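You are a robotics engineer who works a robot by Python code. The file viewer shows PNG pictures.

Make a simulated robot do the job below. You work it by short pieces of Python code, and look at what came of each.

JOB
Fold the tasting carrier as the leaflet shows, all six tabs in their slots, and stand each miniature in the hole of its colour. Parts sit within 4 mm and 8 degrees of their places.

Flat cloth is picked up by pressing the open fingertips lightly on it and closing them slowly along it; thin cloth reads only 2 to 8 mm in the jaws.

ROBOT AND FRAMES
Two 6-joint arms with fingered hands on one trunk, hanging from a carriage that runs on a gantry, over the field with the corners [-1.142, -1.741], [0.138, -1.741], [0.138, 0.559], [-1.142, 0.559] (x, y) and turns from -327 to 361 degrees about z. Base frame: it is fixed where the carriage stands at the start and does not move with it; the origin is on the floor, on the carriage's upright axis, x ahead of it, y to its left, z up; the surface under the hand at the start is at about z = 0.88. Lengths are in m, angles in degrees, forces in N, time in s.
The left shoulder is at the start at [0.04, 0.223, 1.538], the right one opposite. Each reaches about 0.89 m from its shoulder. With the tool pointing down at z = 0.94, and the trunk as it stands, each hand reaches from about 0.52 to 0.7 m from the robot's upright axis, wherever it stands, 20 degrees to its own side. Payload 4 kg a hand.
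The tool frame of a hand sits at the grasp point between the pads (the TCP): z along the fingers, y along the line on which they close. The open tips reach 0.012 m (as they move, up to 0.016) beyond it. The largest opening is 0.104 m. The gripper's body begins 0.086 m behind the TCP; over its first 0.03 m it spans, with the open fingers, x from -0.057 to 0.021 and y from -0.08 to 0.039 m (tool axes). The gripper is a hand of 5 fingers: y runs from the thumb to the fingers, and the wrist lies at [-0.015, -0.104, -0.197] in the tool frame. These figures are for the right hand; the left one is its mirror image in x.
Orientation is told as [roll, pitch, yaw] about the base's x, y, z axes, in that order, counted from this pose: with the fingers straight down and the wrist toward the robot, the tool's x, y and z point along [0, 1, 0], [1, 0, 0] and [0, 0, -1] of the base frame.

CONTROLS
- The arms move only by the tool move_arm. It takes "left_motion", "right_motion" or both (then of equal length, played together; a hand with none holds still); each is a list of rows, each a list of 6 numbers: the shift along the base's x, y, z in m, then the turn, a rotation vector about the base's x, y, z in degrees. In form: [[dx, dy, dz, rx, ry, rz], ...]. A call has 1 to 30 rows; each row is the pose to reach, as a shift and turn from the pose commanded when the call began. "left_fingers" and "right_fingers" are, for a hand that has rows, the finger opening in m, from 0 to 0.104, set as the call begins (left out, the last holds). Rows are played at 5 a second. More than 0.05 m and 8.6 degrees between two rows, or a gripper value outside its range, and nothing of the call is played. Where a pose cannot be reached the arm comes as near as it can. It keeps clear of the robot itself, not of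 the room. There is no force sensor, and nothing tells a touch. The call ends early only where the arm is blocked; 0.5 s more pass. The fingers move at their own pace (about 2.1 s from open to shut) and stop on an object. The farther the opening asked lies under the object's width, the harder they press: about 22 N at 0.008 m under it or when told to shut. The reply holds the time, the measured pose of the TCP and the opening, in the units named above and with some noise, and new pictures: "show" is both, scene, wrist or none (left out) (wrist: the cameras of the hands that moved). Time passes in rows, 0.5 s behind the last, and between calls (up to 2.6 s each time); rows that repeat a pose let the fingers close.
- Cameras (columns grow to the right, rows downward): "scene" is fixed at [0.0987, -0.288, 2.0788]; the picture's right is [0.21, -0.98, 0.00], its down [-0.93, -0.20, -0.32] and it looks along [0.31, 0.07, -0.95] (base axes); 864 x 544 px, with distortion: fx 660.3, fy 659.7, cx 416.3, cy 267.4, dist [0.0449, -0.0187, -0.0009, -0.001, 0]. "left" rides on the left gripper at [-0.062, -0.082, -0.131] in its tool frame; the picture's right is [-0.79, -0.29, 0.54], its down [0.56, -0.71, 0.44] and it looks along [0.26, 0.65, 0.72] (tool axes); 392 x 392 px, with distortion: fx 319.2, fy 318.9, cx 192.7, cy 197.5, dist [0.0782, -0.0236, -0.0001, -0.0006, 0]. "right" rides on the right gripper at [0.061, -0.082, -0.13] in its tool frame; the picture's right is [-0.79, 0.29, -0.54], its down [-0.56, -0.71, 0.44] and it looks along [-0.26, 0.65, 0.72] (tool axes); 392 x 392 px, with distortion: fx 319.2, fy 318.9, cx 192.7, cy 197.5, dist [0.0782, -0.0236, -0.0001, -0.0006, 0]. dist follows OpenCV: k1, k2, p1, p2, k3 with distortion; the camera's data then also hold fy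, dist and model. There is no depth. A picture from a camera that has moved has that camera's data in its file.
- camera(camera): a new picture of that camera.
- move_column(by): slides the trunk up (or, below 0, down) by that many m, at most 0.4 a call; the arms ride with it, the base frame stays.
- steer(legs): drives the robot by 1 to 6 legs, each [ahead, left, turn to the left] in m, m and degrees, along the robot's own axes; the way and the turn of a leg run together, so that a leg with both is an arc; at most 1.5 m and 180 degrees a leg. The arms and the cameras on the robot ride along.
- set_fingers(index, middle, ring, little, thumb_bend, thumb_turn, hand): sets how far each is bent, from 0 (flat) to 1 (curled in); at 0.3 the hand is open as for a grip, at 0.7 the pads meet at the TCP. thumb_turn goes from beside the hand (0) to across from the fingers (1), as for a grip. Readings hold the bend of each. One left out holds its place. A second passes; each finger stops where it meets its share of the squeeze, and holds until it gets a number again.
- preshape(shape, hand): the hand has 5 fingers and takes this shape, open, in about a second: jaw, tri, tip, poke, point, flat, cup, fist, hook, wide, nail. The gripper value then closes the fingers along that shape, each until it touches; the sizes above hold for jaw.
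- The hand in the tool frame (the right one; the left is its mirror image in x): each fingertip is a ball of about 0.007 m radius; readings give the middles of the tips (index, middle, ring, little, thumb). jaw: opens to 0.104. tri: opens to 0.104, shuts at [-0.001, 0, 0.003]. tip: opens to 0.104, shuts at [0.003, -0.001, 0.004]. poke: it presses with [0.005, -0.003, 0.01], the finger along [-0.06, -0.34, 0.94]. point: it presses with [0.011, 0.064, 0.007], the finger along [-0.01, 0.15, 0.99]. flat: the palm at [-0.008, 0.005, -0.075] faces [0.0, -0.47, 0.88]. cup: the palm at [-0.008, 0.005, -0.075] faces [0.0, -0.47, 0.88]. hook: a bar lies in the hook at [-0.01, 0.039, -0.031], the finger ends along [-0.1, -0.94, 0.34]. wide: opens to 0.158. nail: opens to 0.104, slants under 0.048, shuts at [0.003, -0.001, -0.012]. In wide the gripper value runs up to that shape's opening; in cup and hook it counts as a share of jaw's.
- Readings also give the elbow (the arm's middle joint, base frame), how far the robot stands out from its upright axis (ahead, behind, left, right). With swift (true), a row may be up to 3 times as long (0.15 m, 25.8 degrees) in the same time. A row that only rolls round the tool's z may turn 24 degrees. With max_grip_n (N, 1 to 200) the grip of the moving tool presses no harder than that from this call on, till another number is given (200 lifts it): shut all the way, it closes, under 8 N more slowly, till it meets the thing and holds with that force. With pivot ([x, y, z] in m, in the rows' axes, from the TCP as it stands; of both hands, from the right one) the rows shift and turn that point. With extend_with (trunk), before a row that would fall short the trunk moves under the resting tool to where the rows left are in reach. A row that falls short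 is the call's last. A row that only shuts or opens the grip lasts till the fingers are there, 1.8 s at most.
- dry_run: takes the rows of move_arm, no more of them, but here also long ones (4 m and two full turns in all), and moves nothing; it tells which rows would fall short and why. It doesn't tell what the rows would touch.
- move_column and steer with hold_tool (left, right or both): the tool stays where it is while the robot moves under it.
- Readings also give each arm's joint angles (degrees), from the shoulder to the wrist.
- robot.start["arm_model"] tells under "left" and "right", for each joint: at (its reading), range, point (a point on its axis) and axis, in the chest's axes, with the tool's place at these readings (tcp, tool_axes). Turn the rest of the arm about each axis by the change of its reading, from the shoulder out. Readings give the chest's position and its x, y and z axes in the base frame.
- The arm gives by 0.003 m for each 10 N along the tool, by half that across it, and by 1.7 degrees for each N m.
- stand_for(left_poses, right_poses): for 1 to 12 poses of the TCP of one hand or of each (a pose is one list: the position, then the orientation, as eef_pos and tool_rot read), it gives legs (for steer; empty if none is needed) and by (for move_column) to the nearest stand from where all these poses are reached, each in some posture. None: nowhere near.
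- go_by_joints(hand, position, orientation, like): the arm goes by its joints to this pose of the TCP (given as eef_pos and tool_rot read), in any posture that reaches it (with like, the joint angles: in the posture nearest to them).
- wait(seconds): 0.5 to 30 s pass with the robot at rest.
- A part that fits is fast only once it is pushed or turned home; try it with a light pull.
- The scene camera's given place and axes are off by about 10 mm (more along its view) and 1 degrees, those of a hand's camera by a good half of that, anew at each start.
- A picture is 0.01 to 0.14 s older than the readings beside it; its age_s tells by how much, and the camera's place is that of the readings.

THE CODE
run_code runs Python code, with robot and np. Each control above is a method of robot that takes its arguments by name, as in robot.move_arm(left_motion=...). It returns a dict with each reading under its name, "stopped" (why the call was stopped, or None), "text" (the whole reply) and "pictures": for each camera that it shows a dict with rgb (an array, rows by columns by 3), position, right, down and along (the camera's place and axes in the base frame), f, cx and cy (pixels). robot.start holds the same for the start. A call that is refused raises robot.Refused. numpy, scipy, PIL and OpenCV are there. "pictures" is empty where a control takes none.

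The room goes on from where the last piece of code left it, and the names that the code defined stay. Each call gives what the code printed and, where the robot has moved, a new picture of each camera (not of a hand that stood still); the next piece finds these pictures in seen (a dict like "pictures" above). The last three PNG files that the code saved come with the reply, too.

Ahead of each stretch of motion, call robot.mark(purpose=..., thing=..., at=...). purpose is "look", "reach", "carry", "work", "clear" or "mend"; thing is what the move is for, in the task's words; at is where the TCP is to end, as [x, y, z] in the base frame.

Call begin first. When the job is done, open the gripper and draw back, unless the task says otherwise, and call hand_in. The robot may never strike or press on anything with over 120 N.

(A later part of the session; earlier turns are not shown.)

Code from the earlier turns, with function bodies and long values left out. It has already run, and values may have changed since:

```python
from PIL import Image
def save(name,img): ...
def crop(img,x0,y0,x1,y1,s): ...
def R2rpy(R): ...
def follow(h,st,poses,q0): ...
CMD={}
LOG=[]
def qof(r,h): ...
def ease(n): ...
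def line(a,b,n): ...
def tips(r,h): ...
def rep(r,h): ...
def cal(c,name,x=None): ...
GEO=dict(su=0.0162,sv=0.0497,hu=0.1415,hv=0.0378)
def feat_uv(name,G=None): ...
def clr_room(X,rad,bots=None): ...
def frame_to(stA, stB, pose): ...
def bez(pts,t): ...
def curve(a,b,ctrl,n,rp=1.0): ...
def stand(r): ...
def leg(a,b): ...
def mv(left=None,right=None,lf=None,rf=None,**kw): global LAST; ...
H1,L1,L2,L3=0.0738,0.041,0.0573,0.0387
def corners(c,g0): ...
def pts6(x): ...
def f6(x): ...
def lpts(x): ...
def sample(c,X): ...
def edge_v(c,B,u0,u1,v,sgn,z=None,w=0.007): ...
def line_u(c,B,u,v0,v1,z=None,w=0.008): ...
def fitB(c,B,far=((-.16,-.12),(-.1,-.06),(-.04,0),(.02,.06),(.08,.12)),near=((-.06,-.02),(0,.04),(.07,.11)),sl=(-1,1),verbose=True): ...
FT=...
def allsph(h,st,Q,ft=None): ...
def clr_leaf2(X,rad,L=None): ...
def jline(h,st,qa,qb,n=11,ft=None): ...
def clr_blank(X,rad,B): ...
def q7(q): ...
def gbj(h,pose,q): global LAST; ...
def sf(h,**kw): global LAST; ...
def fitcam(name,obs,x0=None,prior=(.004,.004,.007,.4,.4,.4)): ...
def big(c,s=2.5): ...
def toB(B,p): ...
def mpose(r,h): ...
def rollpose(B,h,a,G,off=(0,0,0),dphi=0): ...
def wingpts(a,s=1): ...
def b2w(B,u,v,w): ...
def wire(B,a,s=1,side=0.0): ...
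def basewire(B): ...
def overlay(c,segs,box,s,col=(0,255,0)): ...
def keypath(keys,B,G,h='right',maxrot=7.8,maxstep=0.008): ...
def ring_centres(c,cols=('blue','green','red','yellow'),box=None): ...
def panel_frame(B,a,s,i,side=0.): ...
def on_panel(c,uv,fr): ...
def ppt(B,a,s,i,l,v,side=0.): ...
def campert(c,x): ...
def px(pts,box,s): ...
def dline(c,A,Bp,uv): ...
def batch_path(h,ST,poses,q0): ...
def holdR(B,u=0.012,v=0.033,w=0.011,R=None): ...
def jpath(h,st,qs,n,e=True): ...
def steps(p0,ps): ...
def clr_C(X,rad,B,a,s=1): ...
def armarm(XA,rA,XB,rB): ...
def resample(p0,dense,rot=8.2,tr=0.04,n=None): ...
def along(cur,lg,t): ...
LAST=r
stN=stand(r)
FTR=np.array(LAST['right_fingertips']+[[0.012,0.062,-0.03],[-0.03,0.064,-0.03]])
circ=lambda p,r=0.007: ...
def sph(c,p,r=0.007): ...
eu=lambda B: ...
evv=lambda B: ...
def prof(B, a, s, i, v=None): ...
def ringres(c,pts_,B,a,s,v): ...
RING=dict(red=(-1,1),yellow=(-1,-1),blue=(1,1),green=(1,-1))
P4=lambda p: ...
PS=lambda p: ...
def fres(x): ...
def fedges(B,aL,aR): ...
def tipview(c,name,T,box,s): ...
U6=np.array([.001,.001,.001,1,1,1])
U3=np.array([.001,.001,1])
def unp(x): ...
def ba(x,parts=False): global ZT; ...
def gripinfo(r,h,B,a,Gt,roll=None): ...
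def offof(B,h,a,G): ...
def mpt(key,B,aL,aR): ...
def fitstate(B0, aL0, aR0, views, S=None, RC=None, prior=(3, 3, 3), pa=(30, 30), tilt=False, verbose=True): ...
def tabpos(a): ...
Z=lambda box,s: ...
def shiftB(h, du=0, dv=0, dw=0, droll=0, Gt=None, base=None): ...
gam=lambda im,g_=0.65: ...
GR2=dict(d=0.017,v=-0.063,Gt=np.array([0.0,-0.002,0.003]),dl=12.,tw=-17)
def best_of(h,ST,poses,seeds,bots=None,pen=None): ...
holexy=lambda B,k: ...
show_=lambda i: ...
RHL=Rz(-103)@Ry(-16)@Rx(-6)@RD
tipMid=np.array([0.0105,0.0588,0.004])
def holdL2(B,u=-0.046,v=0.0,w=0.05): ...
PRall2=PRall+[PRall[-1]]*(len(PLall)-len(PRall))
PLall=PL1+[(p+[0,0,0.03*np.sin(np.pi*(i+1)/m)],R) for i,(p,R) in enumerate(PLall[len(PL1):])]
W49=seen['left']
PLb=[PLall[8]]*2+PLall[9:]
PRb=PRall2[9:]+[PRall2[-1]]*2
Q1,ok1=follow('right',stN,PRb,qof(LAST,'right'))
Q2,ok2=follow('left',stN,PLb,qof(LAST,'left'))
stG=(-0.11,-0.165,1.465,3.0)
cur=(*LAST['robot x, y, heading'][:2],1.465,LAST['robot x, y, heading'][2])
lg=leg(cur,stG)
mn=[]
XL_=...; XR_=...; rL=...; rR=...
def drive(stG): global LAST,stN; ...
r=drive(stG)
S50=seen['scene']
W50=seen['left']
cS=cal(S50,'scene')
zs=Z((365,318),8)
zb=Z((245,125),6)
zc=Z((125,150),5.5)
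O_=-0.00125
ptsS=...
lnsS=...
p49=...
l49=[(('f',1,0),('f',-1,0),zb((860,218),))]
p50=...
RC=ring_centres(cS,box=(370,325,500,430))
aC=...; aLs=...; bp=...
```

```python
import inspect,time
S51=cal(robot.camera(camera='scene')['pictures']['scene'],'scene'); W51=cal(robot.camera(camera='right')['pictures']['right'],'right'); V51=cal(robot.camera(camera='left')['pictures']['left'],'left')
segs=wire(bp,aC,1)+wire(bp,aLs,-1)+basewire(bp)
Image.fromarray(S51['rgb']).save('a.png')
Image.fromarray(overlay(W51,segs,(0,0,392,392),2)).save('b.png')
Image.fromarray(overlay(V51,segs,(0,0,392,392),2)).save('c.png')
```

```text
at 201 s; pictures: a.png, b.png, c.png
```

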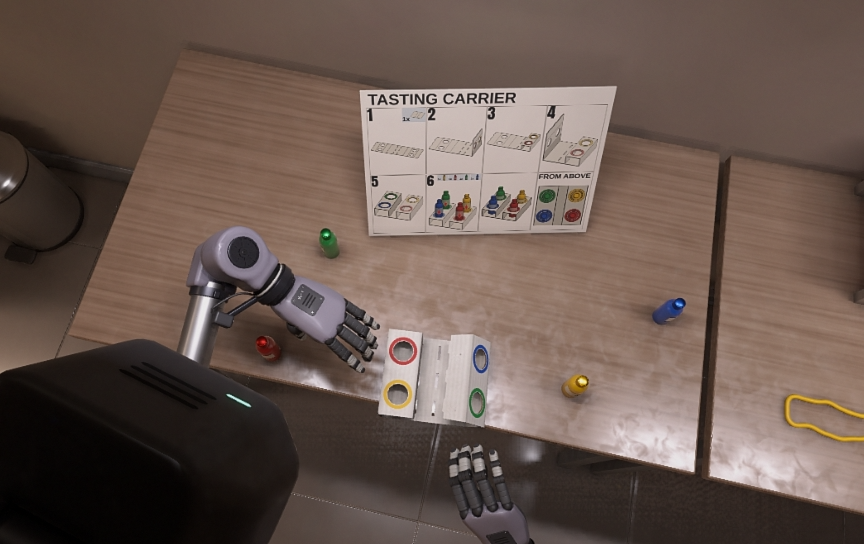

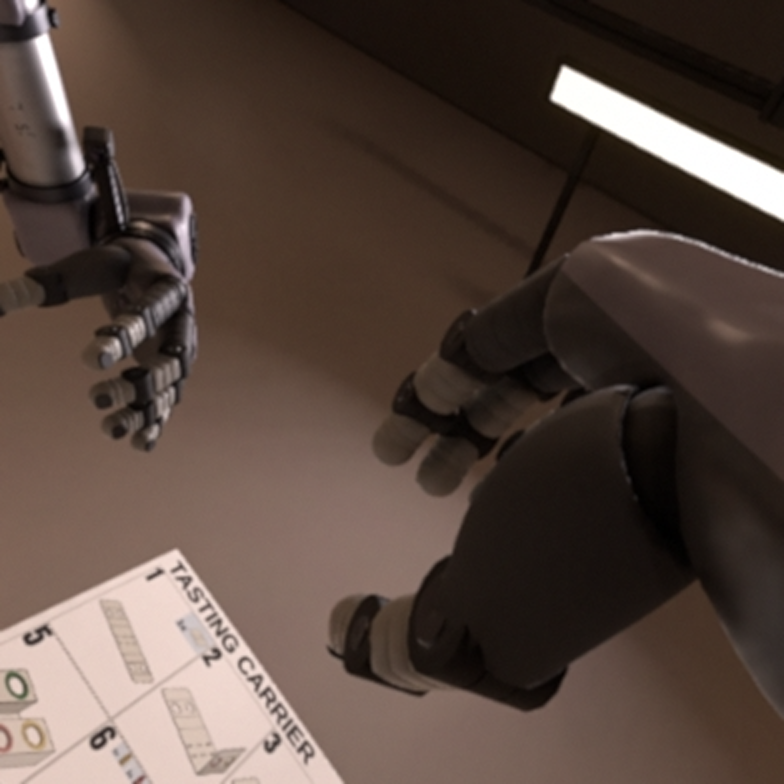

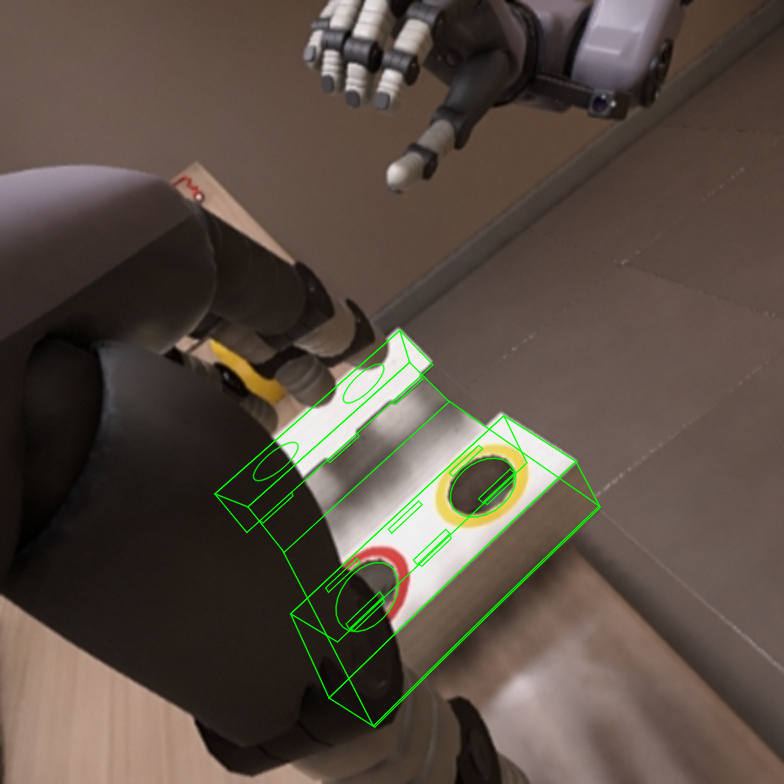

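```python
print(RHL.round(3),R2rpy(RHL),tipMid,FT)
GR3=dict(GR2,dl=4.)
pR=rollpose(bp,'right',aC,GR3); preR=along(pR,-0.035) if False else (pR[0]-0.035*pR[1][:,2],pR[1])
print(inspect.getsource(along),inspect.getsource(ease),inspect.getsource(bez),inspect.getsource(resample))
print('pinch',pR[0].round(4),R2rpy(pR[1]),'cur',CMD['right'][0].round(4),R2rpy(CMD['right'][1]))
hL=holdL2(bp,w=0.052); print('hold',hL[0].round(4),'cur',CMD['left'][0].round(4),R2rpy(CMD['left'][1]))
print(tips(LAST,'left').round(4)); print(toB(bp,tips(LAST,'left')).round(4))
pm,Rm=mpose(LAST,'left'); ftL=(tips(LAST,'left')-pm)@Rm; print(ftL.round(4))
print('tips at hold',toB(bp,hL[0]+ftL@hL[1].T).round(4))
pm,Rm=mpose(LAST,'right'); ftR=(tips(LAST,'right')-pm)@Rm; print(ftR.round(4))
print('tips at pinch',toB(bp,pR[0]+ftR@pR[1].T).round(4))
print(LAST['left_bend'],LAST['right_bend'])
```

```text
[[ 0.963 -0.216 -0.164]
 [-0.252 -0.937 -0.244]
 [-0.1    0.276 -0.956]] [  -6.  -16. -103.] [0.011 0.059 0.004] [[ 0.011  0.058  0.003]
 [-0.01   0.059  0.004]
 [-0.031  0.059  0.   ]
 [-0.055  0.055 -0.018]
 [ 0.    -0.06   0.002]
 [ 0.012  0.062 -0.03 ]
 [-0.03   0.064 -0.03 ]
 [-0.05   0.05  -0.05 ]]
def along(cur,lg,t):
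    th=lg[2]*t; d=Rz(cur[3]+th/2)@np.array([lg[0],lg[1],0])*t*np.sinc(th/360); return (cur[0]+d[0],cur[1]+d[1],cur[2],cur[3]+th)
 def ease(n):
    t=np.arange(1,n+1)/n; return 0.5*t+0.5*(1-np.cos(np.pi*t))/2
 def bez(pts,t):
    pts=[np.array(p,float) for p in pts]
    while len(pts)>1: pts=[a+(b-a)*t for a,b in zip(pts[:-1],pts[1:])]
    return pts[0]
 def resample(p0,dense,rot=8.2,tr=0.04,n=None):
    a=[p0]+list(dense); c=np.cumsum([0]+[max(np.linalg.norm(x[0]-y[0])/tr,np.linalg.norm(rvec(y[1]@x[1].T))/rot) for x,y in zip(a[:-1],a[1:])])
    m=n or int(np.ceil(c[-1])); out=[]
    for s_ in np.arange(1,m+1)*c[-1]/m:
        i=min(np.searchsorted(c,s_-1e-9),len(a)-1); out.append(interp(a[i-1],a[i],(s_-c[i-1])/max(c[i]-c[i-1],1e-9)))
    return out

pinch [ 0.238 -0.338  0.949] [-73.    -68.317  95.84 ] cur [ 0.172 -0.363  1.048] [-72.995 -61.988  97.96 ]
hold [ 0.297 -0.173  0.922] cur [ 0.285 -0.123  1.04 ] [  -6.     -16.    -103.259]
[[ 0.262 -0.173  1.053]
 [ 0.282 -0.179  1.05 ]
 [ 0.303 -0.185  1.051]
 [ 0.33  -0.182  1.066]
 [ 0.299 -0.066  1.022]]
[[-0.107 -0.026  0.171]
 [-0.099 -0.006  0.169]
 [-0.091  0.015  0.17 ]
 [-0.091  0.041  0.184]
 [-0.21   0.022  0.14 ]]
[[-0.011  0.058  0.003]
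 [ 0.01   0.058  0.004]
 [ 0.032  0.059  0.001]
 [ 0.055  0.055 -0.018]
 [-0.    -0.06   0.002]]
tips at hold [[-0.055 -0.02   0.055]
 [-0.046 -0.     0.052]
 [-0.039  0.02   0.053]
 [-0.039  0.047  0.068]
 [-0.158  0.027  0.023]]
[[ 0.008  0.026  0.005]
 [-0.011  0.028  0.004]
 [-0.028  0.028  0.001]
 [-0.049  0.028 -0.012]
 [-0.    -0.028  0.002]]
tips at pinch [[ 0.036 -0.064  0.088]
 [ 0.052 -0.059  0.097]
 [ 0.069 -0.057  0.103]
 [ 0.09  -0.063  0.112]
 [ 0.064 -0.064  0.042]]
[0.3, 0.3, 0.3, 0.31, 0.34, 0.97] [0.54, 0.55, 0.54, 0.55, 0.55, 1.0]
at 201 s; pictures: none, as the robot has not moved
```

```python
preR=(pR[0]-0.030*pR[1][:,2],pR[1]); hL=holdL2(bp,w=0.056)
n=8
psR=curve(CMD['right'],preR,[preR[0]-0.03*pR[1][:,2]+[0,0,0.01]],n); psL=curve(CMD['left'],hL,[hL[0]+[0,0,0.06]],n)
print(steps(CMD['right'],psR),steps(CMD['left'],psL))
def chk(h,ps,ft=None,q0=None,st=None):
    st=st or stN
    Q,ok=follow(h,st,ps,qof(LAST,h) if q0 is None else q0)
    X,rad=allsph(h,st,Q,ft)
    print(h,'ok',ok,'q end',Q[-1].round(0),'room',(clr_room(X,rad)*1000).round(0),'leaf',(clr_leaf2(X,rad).min()*1000).round(0))
    return Q,X,rad
Qr,XR,rR=chk('right',psR+[pR],ftR); Ql,XL,rL=chk('left',psL+[holdL2(bp,w=0.0435)],ftL)
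print('C',(clr_C(XR,rR,bp,aC)*1000).round(0),'Lbox',(clr_C(XR,rR,bp,aLs,-1)*1000).round(0))
print('L: box',(clr_C(XL,rL,bp,aLs,-1)*1000).round(0),'C',(clr_C(XL,rL,bp,aC)*1000).round(0),'armarm',(armarm(XL,rL,XR,rR)*1000).round(0))
```

```text
(np.float64(0.019), np.float64(1.1)) (np.float64(0.02), np.float64(0.0))
right ok True q end [-15.   2.  51. -27.  87.  -3.] room [132. 115.  97.  80.  65.  53.  46.  41.  32.] leaf 315.0
left ok True q end [  22.   -7.   48. -136.   91.   71.] room [70. 75. 82. 75. 57. 40. 27. 17.  4.] leaf 200.0
C [69. 55. 42. 31. 23. 17. 13. 11. 12.] Lbox [137. 125. 114. 104.  92.  83.  77.  74.  64.]
L: box [109.  96.  81.  63.  45.  28.  15.   5.  -8.] C [143. 127. 109.  91.  76.  67.  62.  62.  62.] armarm [161. 151. 140. 129. 119. 112. 107. 105.  88.]
at 201 s; pictures: none, as the robot has not moved
```

```python
robot.mark(purpose='reach',thing='end panel of the green/blue wing (left hand: top of the seated box)',at=[float(x) for x in pR[0]])
r=mv(left=psL,right=psR,show='both'); rep(r,'right'); rep(r,'left')
S52=cal(r['pictures']['scene'],'scene'); W52=cal(r['pictures']['right'],'right'); V52=cal(r['pictures']['left'],'left')
segs=wire(bp,aC,1)+wire(bp,aLs,-1)+basewire(bp)
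save('a.png',overlay(S52,segs,(330,290,570,490),4))
save('b.png',overlay(W52,segs,(0,0,392,392),2))
save('c.png',overlay(V52,segs,(0,0,392,392),2))
print(toB(bp,tips(r,'left')).round(4)); print(toB(bp,tips(r,'right')).round(4))
```

```text
t 203.8 right [0.2095, -0.3468, 0.9518] [-73.6, -68.0, 96.3] err [-0.9  1.8 -0.7 -0.3 -0.3 -0.1] open 0.0397 q [-18.9, 3.2, 0.0, 54.8, -26.3, 88.0, -3.7] tipz [0.973 0.981 0.988 0.996 0.926]
t 203.8 left [0.2981, -0.1706, 0.9258] [-6.1, -15.8, -103.4] err [ 1.4  2.  -0.5  0.2  0.  -0.4] open 0.0982 q [21.4, -6.7, 0.0, 51.4, -136.9, 93.4, 73.3] tipz [0.94  0.937 0.938 0.953 0.908]
[[-0.057 -0.019  0.058]
 [-0.048  0.001  0.056]
 [-0.041  0.021  0.056]
 [-0.041  0.048  0.071]
 [-0.16   0.029  0.026]]
[[ 0.042 -0.093  0.091]
 [ 0.058 -0.089  0.099]
 [ 0.075 -0.087  0.106]
 [ 0.096 -0.093  0.115]
 [ 0.071 -0.093  0.044]]
at 204 s; pictures: scene, right, left, a.png, b.png, c.png
```

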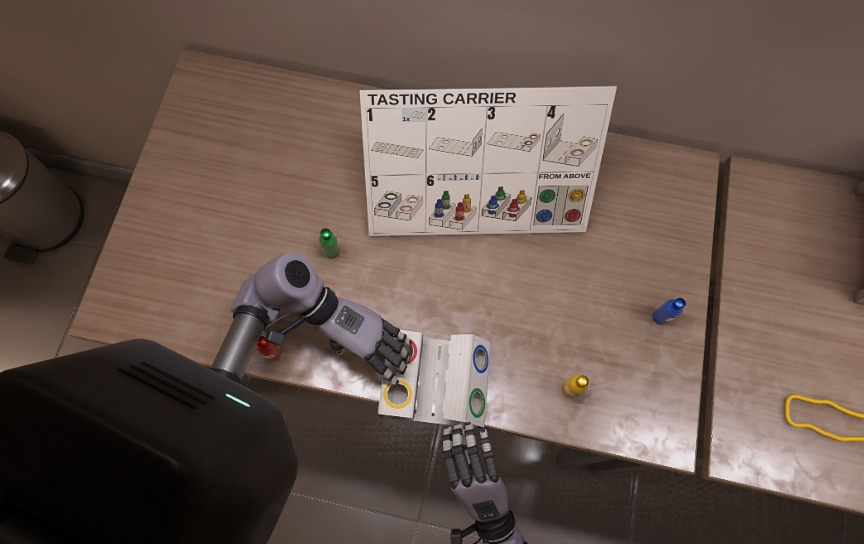

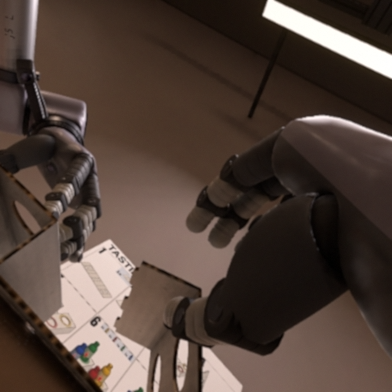

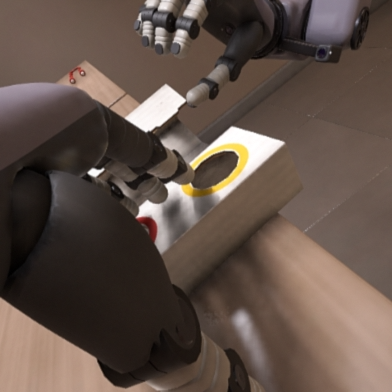

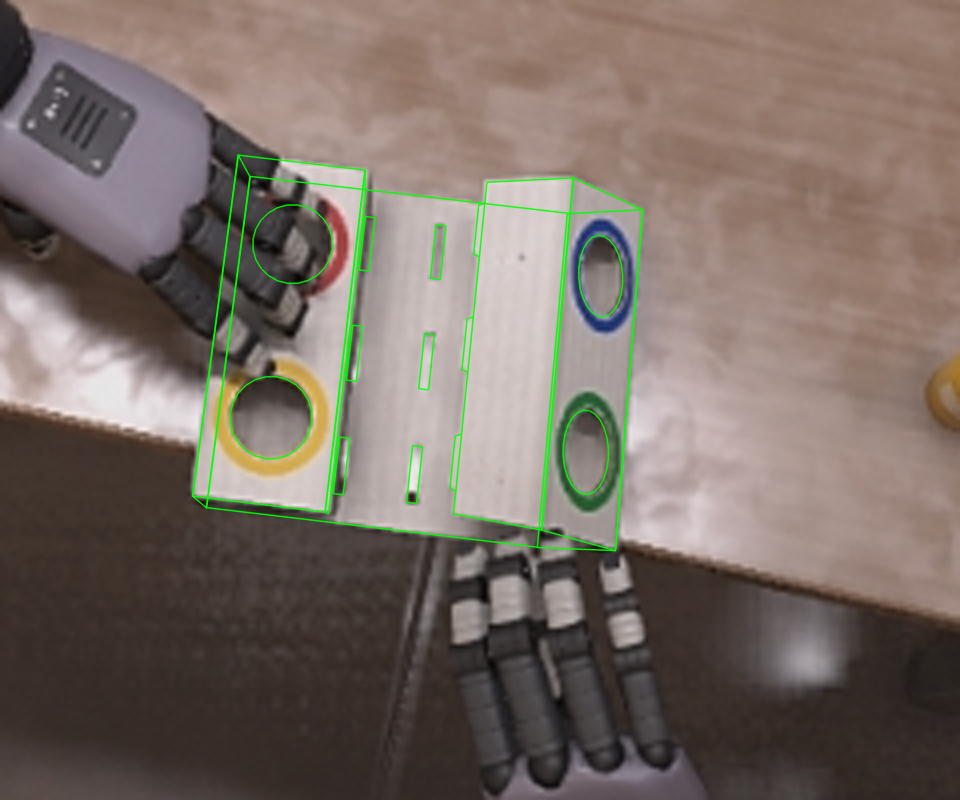

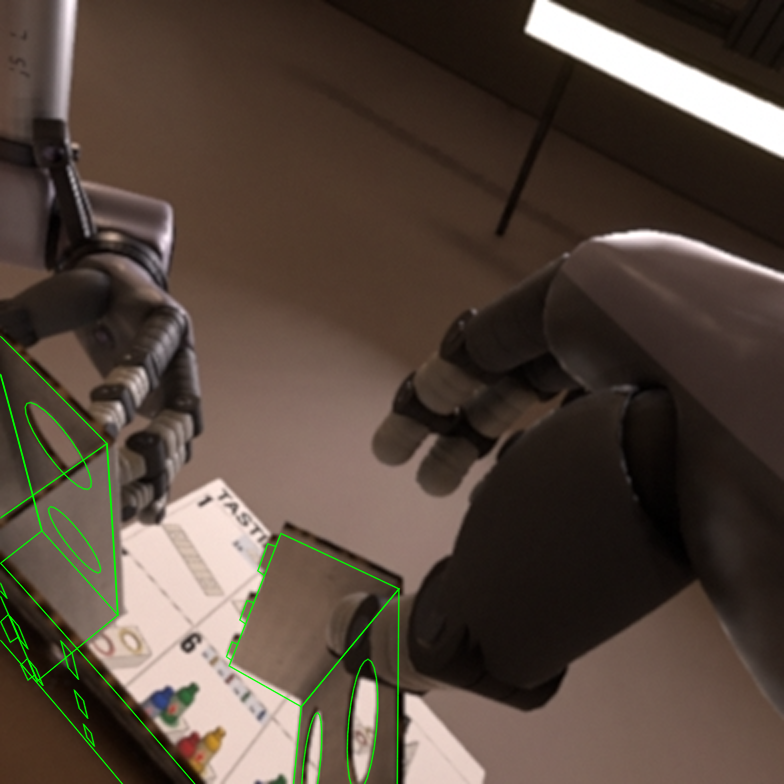

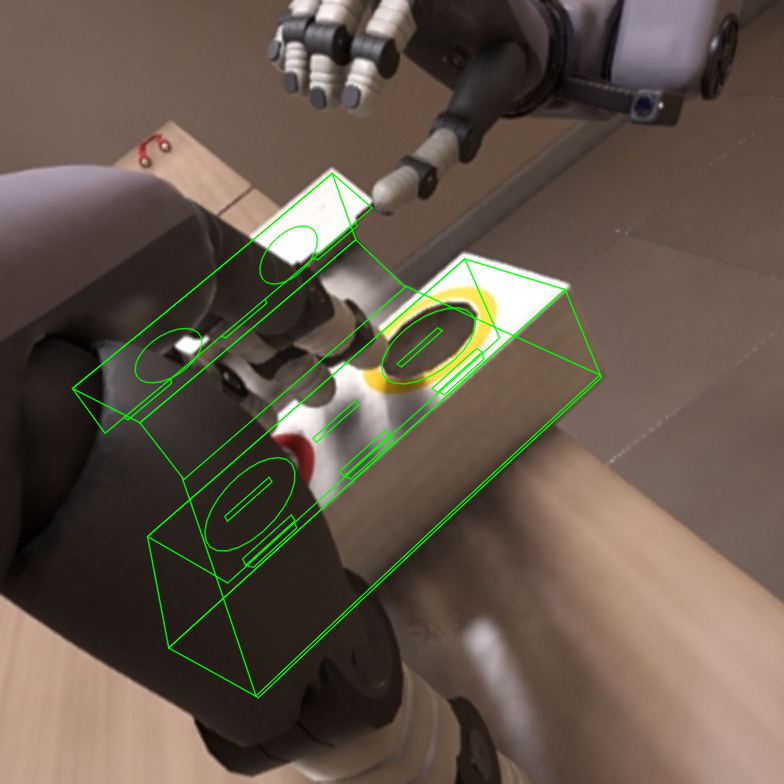

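```python
hL=holdL2(bp,u=-0.044,v=-0.001,w=0.044)
pRc=(pR[0]+np.array([0.0005,-0.0012,0.0005]),pR[1])
psR=line(CMD['right'],pRc,4); psL=line(CMD['left'],hL,4)
r=mv(left=psL,right=psR); rep(r,'right'); rep(r,'left'); print(toB(bp,tips(r,'left')).round(4))
r=mv(right=[pRc],rf=0.0,show='both'); rep(r,'right')
print(toB(bp,tips(r,'right')).round(4), r['right_bend'])
S53=cal(r['pictures']['scene'],'scene'); W53=cal(r['pictures']['right'],'right')
save('a.png',overlay(S53,segs,(330,290,570,490),4))
save('b.png',overlay(W53,segs,(0,0,392,392),2))
gripinfo(r,'right',bp,aC,GR2['Gt'])
```

```text
t 205.6 right [0.2376, -0.3374, 0.949] [-73.6, -68.0, 96.3] err [-1.   1.4 -0.8 -0.3 -0.3 -0.1] open 0.0397 q [-14.8, 2.4, 0.0, 51.6, -27.1, 87.0, -3.5] tipz [0.97  0.978 0.985 0.994 0.923]
t 205.6 left [0.2976, -0.1725, 0.9173] [-6.0, -16.1, -103.6] err [ 1.7  2.2  3.  -0.1  0.  -0.6] open 0.0983 q [22.0, -6.7, 0.0, 48.5, -136.5, 91.9, 71.4] tipz [0.931 0.929 0.93  0.944 0.899]
[[-0.055 -0.02   0.05 ]
 [-0.046 -0.001  0.047]
 [-0.039  0.021  0.048]
 [-0.039  0.047  0.063]
 [-0.158  0.029  0.017]]
t 207.9 right [0.2376, -0.3377, 0.949] [-73.6, -68.1, 96.4] err [-1.   1.1 -0.8 -0.2 -0.2  0. ] open 0.0 q [-14.7, 2.4, 0.0, 51.5, -27.1, 87.1, -3.5] tipz [0.952 0.957 0.958 0.967 0.942]
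[[ 0.046 -0.064  0.07 ]
 [ 0.06  -0.061  0.076]
 [ 0.077 -0.057  0.077]
 [ 0.095 -0.065  0.086]
 [ 0.055 -0.064  0.06 ]] [0.7, 0.71, 0.72, 0.72, 0.69, 1.0]
grip l,v,n(mm) [ 17.  -63.5  -0.3] roll 201.9 lag 4.2
at 208 s; pictures: scene, right, left, a.png, b.png
```

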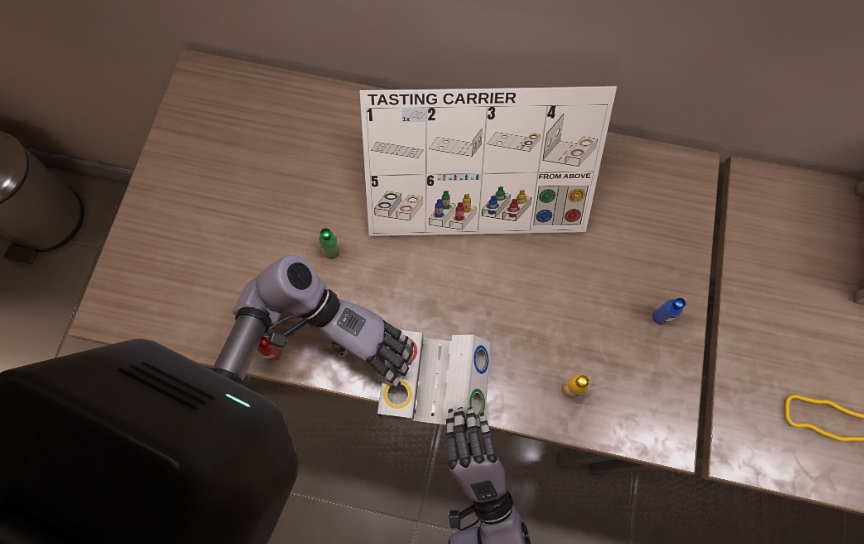

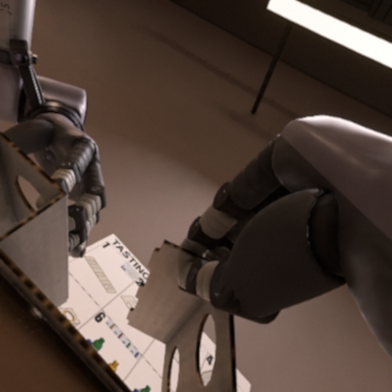

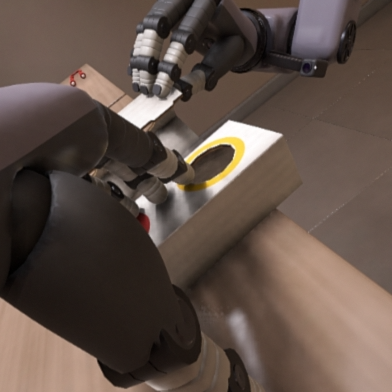

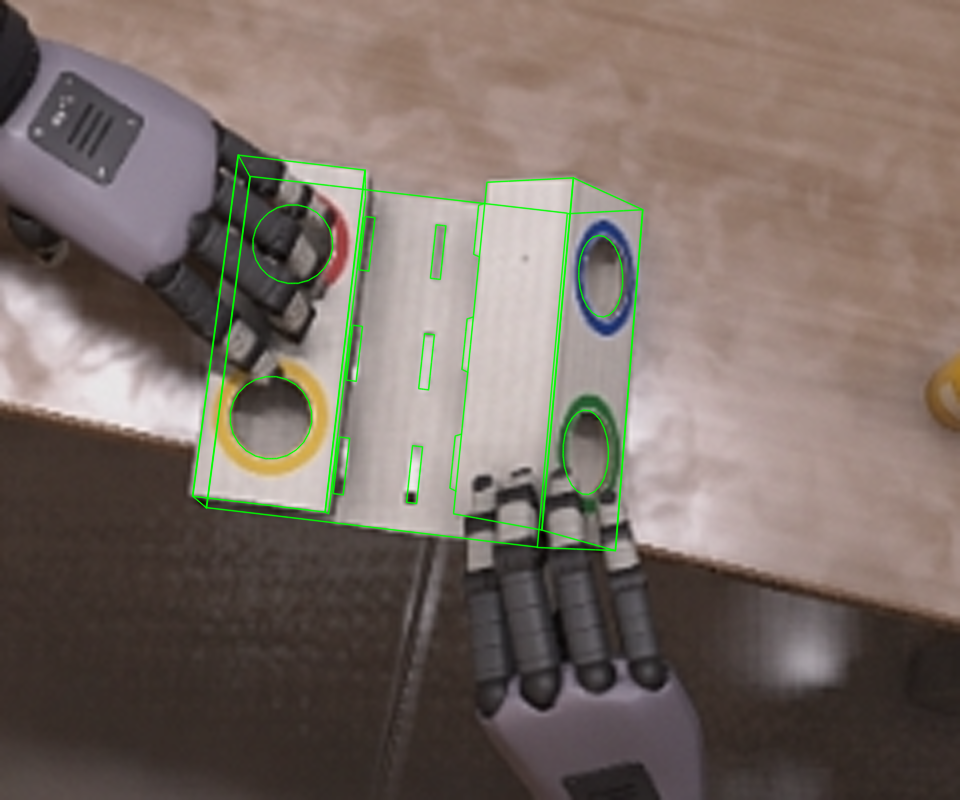

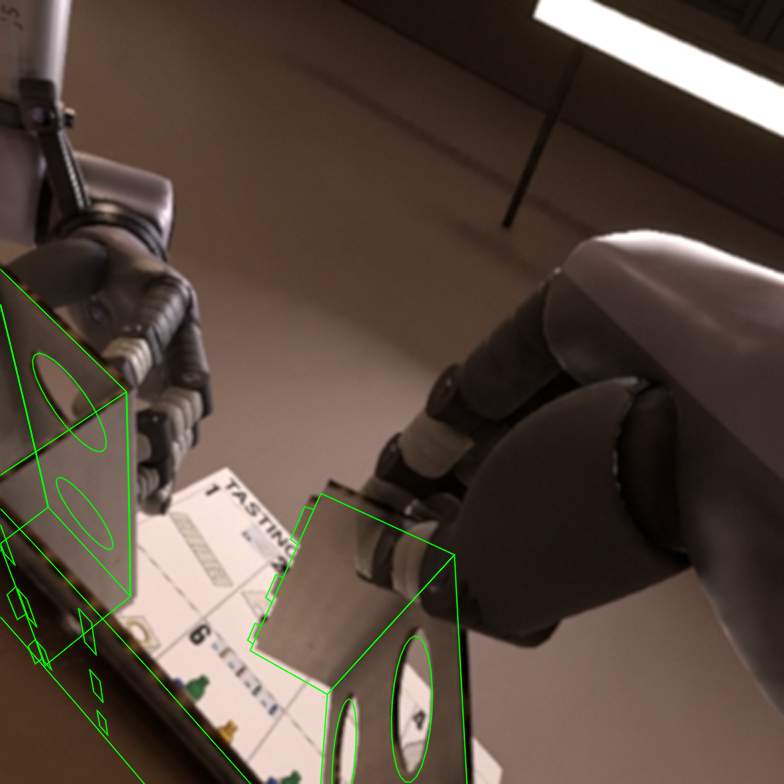

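```python
off=offof(bp,'right',aC,GR3)
def wingpath(keys,dls,off,G=GR2,maxrot=7.5,maxstep=0.007):
    out=[]
    for (a,b),(d0,d1) in zip(zip(keys[:-1],keys[1:]),zip(dls[:-1],dls[1:])):
        a=np.array(a,float); b=np.array(b,float)
        pa,pb=rollpose(bp,'right',a,dict(G,dl=d0)),rollpose(bp,'right',b,dict(G,dl=d1))
        n=int(np.ceil(max(abs((b-a).sum()+d1-d0)/maxrot,np.linalg.norm(pa[0]-pb[0])/maxstep)))
        out+=[rollpose(bp,'right',a+(b-a)*(i+1)/n,dict(G,dl=d0+(d1-d0)*(i+1)/n),off) for i in range(n)]
    return out
psR=wingpath([aC,(47,96,92),(55,100,108)],[4,22,28],off)
print(len(psR),steps(CMD['right'],psR),tabpos((55,100,108)))
pm,Rm=mpose(LAST,'right'); ftRc=np.r_[(tips(LAST,'right')-pm)@Rm,[[0.008,0.018,-0.02],[-0.028,0.018,-0.022],[-0.048,0.02,-0.035],[0.01,0.03,-0.05],[-0.05,0.03,-0.06]]]
Qr,XR,rR=chk('right',psR,ftRc)
XL,rL=allsph('left',stN,np.tile(qof(LAST,'left'),(len(Qr),1)),ftL)
print('Lbox',(clr_C(XR,rR,bp,aLs,-1)*1000).round(0),'armarm',(armarm(XL,rL,XR,rR)*1000).round(0)); print(Qr.round(0))
```

```text
off [1.2 0.4 0.5] rot [0. 0. 0.]
13 (np.float64(0.003), np.float64(6.9)) [40.315 16.511]
right ok True q end [-32.   5.  91. -84.  31. -26.] room [33. 35. 36. 39. 41. 42. 40. 37. 34. 32. 29. 26. 24.] leaf 308.0
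Lbox [61. 58. 56. 53. 50. 46. 43. 41. 39. 37. 37. 36. 31.] armarm [88. 86. 85. 83. 82. 82. 81. 81. 81. 79. 77. 73. 69.]
[[-16.   3.  55. -30.  83.  -7.]
 [-18.   4.  59. -33.  79. -10.]
 [-20.   5.  63. -36.  75. -13.]
 [-22.   6.  66. -40.  70. -16.]
 [-23.   6.  70. -43.  66. -19.]
 [-25.   7.  74. -47.  61. -21.]
 [-26.   7.  77. -51.  56. -23.]
 [-28.   7.  80. -55.  52. -24.]
 [-29.   7.  83. -60.  47. -26.]
 [-30.   7.  85. -65.  43. -26.]
 [-31.   6.  87. -71.  39. -27.]
 [-32.   5.  89. -77.  35. -27.]
 [-32.   5.  91. -84.  31. -26.]]
at 208 s; pictures: none, as the robot has not moved
```

```python
robot.mark(purpose='work',thing='fold the green/blue wing',at=[float(x) for x in psR[-1][0]])
hL=holdL2(bp,u=-0.044,v=-0.001,w=0.0425)
r=mv(left=[hL]*len(psR),right=psR,show='both'); rep(r,'right'); rep(r,'left')
S54=cal(r['pictures']['scene'],'scene'); W54=cal(r['pictures']['right'],'right'); V54=cal(r['pictures']['left'],'left')
aK=np.array([55,100,108.]); segs=wire(bp,aK,1)+wire(bp,aLs,-1)+basewire(bp)
save('a.png',overlay(S54,segs,(330,290,570,490),4))
save('b.png',overlay(W54,segs,(0,0,392,392),2.5))
save('c.png',overlay(V54,segs,(0,0,392,392),2.5))
gripinfo(r,'right',bp,aK,GR2['Gt'])
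```

```text
t 211.6 right [0.2364, -0.3259, 0.9219] [-73.5, 20.6, 96.0] err [-0.9 -0.  -1.3  0.4 -0.4  0.3] open 0.0 q [-32.1, 4.7, 0.0, 90.4, -82.5, 31.7, -27.8] tipz [0.913 0.928 0.945 0.963 0.923]
t 211.6 left [0.2979, -0.1736, 0.9186] [-5.7, -17.1, -103.7] err [ 2.   1.1  5.8 -1.1 -0.  -0.6] open 0.0984 q [22.2, -6.6, 0.0, 48.0, -135.6, 92.0, 71.0] tipz [0.934 0.932 0.932 0.947 0.899]
grip l,v,n(mm) [ 17.6 -63.5  -1.3] roll 290.6 lag 27.6
at 212 s; pictures: scene, right, a.png, b.png, c.png
```

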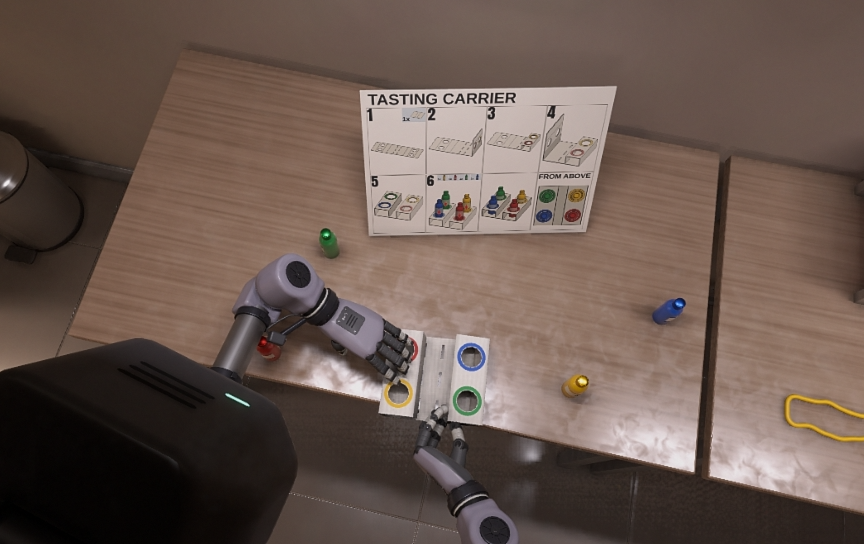

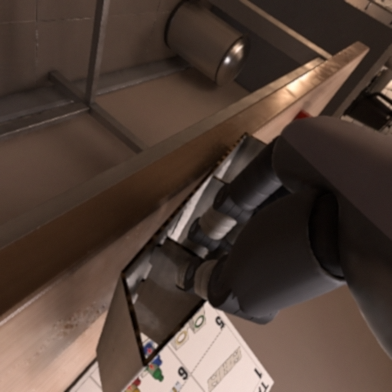

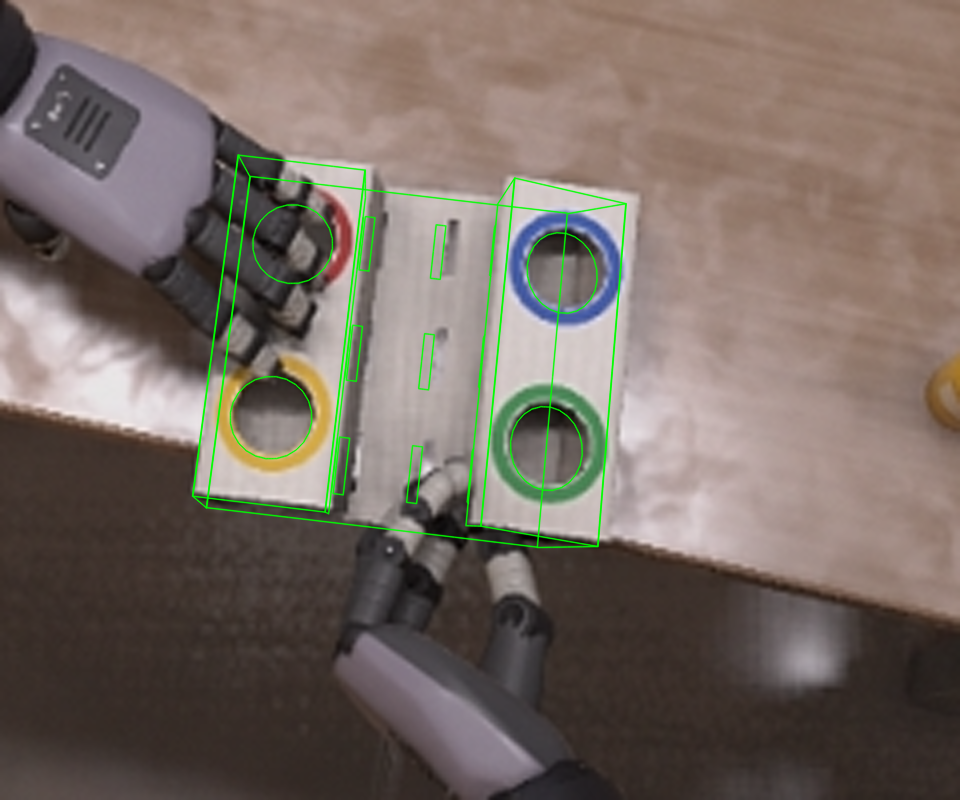

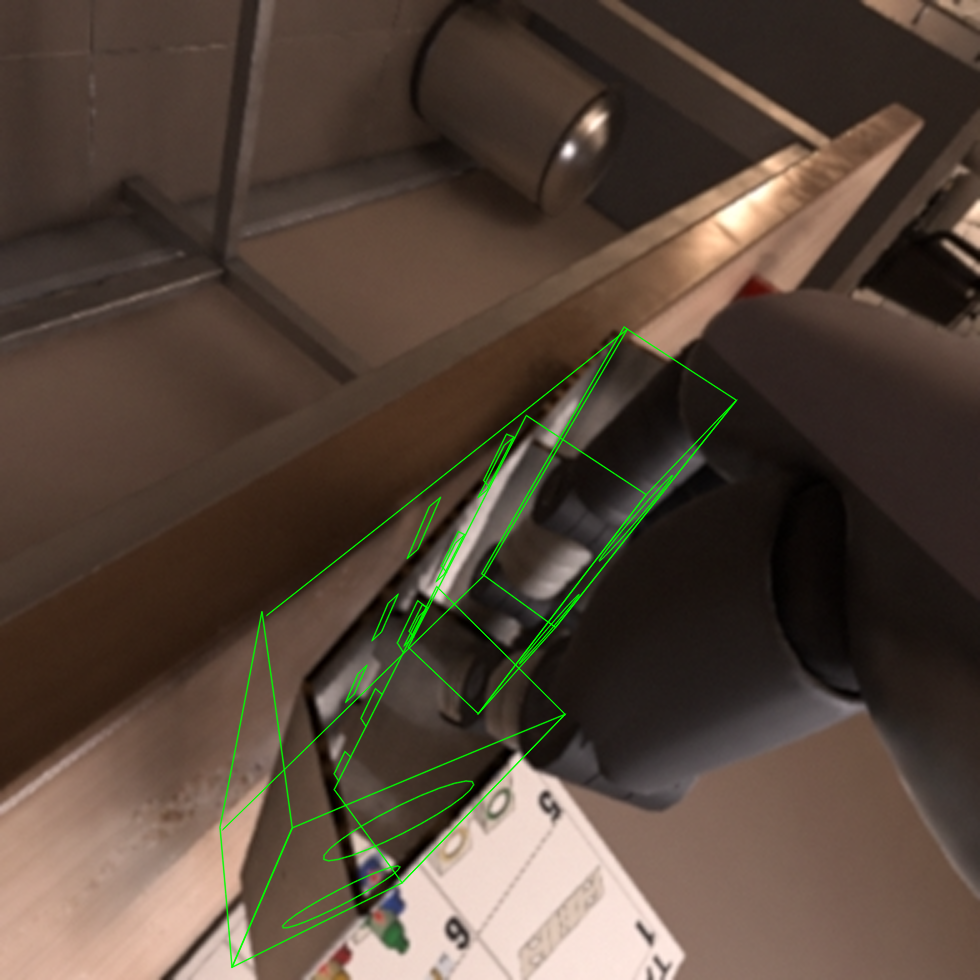

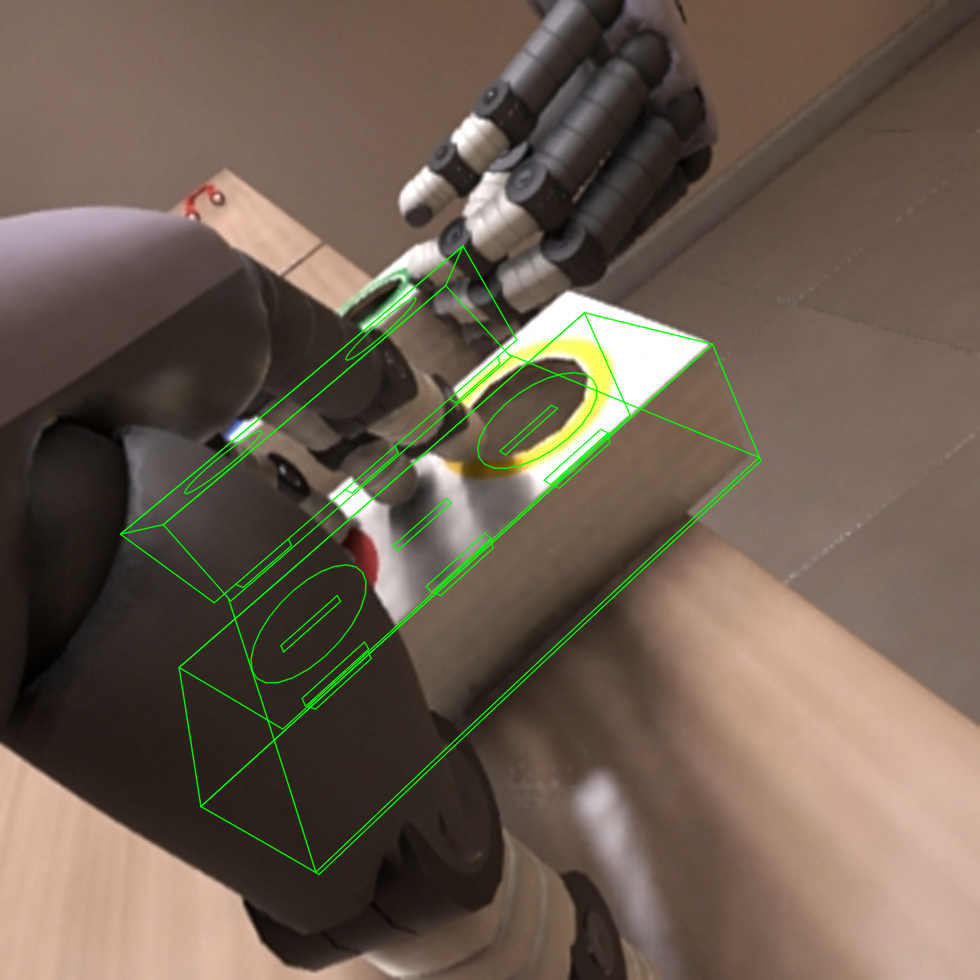

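```python
bx=(90,150,270,390); save('a.png',gam(crop(W54['rgb'],*bx,5)))
save('b.png',crop(S54['rgb'],370,320,500,440,8))
print(LAST['left_bend'],toB(bp,tips(LAST,'left')).round(4))
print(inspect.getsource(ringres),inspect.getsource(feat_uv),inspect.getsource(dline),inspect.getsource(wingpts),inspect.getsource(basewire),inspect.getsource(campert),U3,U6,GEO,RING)
```

```text
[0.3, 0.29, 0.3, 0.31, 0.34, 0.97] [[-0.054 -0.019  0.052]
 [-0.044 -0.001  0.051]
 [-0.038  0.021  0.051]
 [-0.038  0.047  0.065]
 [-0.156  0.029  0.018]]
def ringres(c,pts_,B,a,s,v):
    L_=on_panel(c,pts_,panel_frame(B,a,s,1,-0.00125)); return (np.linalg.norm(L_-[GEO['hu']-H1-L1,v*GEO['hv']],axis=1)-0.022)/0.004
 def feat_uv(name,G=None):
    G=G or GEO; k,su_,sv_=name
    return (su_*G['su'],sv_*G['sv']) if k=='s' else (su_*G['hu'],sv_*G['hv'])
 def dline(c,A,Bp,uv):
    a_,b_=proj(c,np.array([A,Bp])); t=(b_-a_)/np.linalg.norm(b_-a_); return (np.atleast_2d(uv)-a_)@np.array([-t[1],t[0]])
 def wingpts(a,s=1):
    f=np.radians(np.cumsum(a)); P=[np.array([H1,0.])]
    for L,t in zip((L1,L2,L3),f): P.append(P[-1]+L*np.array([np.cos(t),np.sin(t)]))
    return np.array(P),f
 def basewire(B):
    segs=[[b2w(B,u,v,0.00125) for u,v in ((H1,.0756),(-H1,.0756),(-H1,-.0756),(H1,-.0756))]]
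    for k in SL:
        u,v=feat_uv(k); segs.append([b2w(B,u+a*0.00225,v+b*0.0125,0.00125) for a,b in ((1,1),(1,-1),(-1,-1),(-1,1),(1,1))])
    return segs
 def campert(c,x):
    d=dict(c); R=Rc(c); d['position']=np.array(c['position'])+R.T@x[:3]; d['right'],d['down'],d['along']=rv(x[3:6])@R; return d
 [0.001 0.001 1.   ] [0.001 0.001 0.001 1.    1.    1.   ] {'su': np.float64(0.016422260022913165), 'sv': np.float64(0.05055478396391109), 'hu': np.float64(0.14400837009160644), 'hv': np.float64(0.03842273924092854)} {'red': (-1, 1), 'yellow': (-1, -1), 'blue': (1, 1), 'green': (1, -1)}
at 212 s; pictures: a.png, b.png
```

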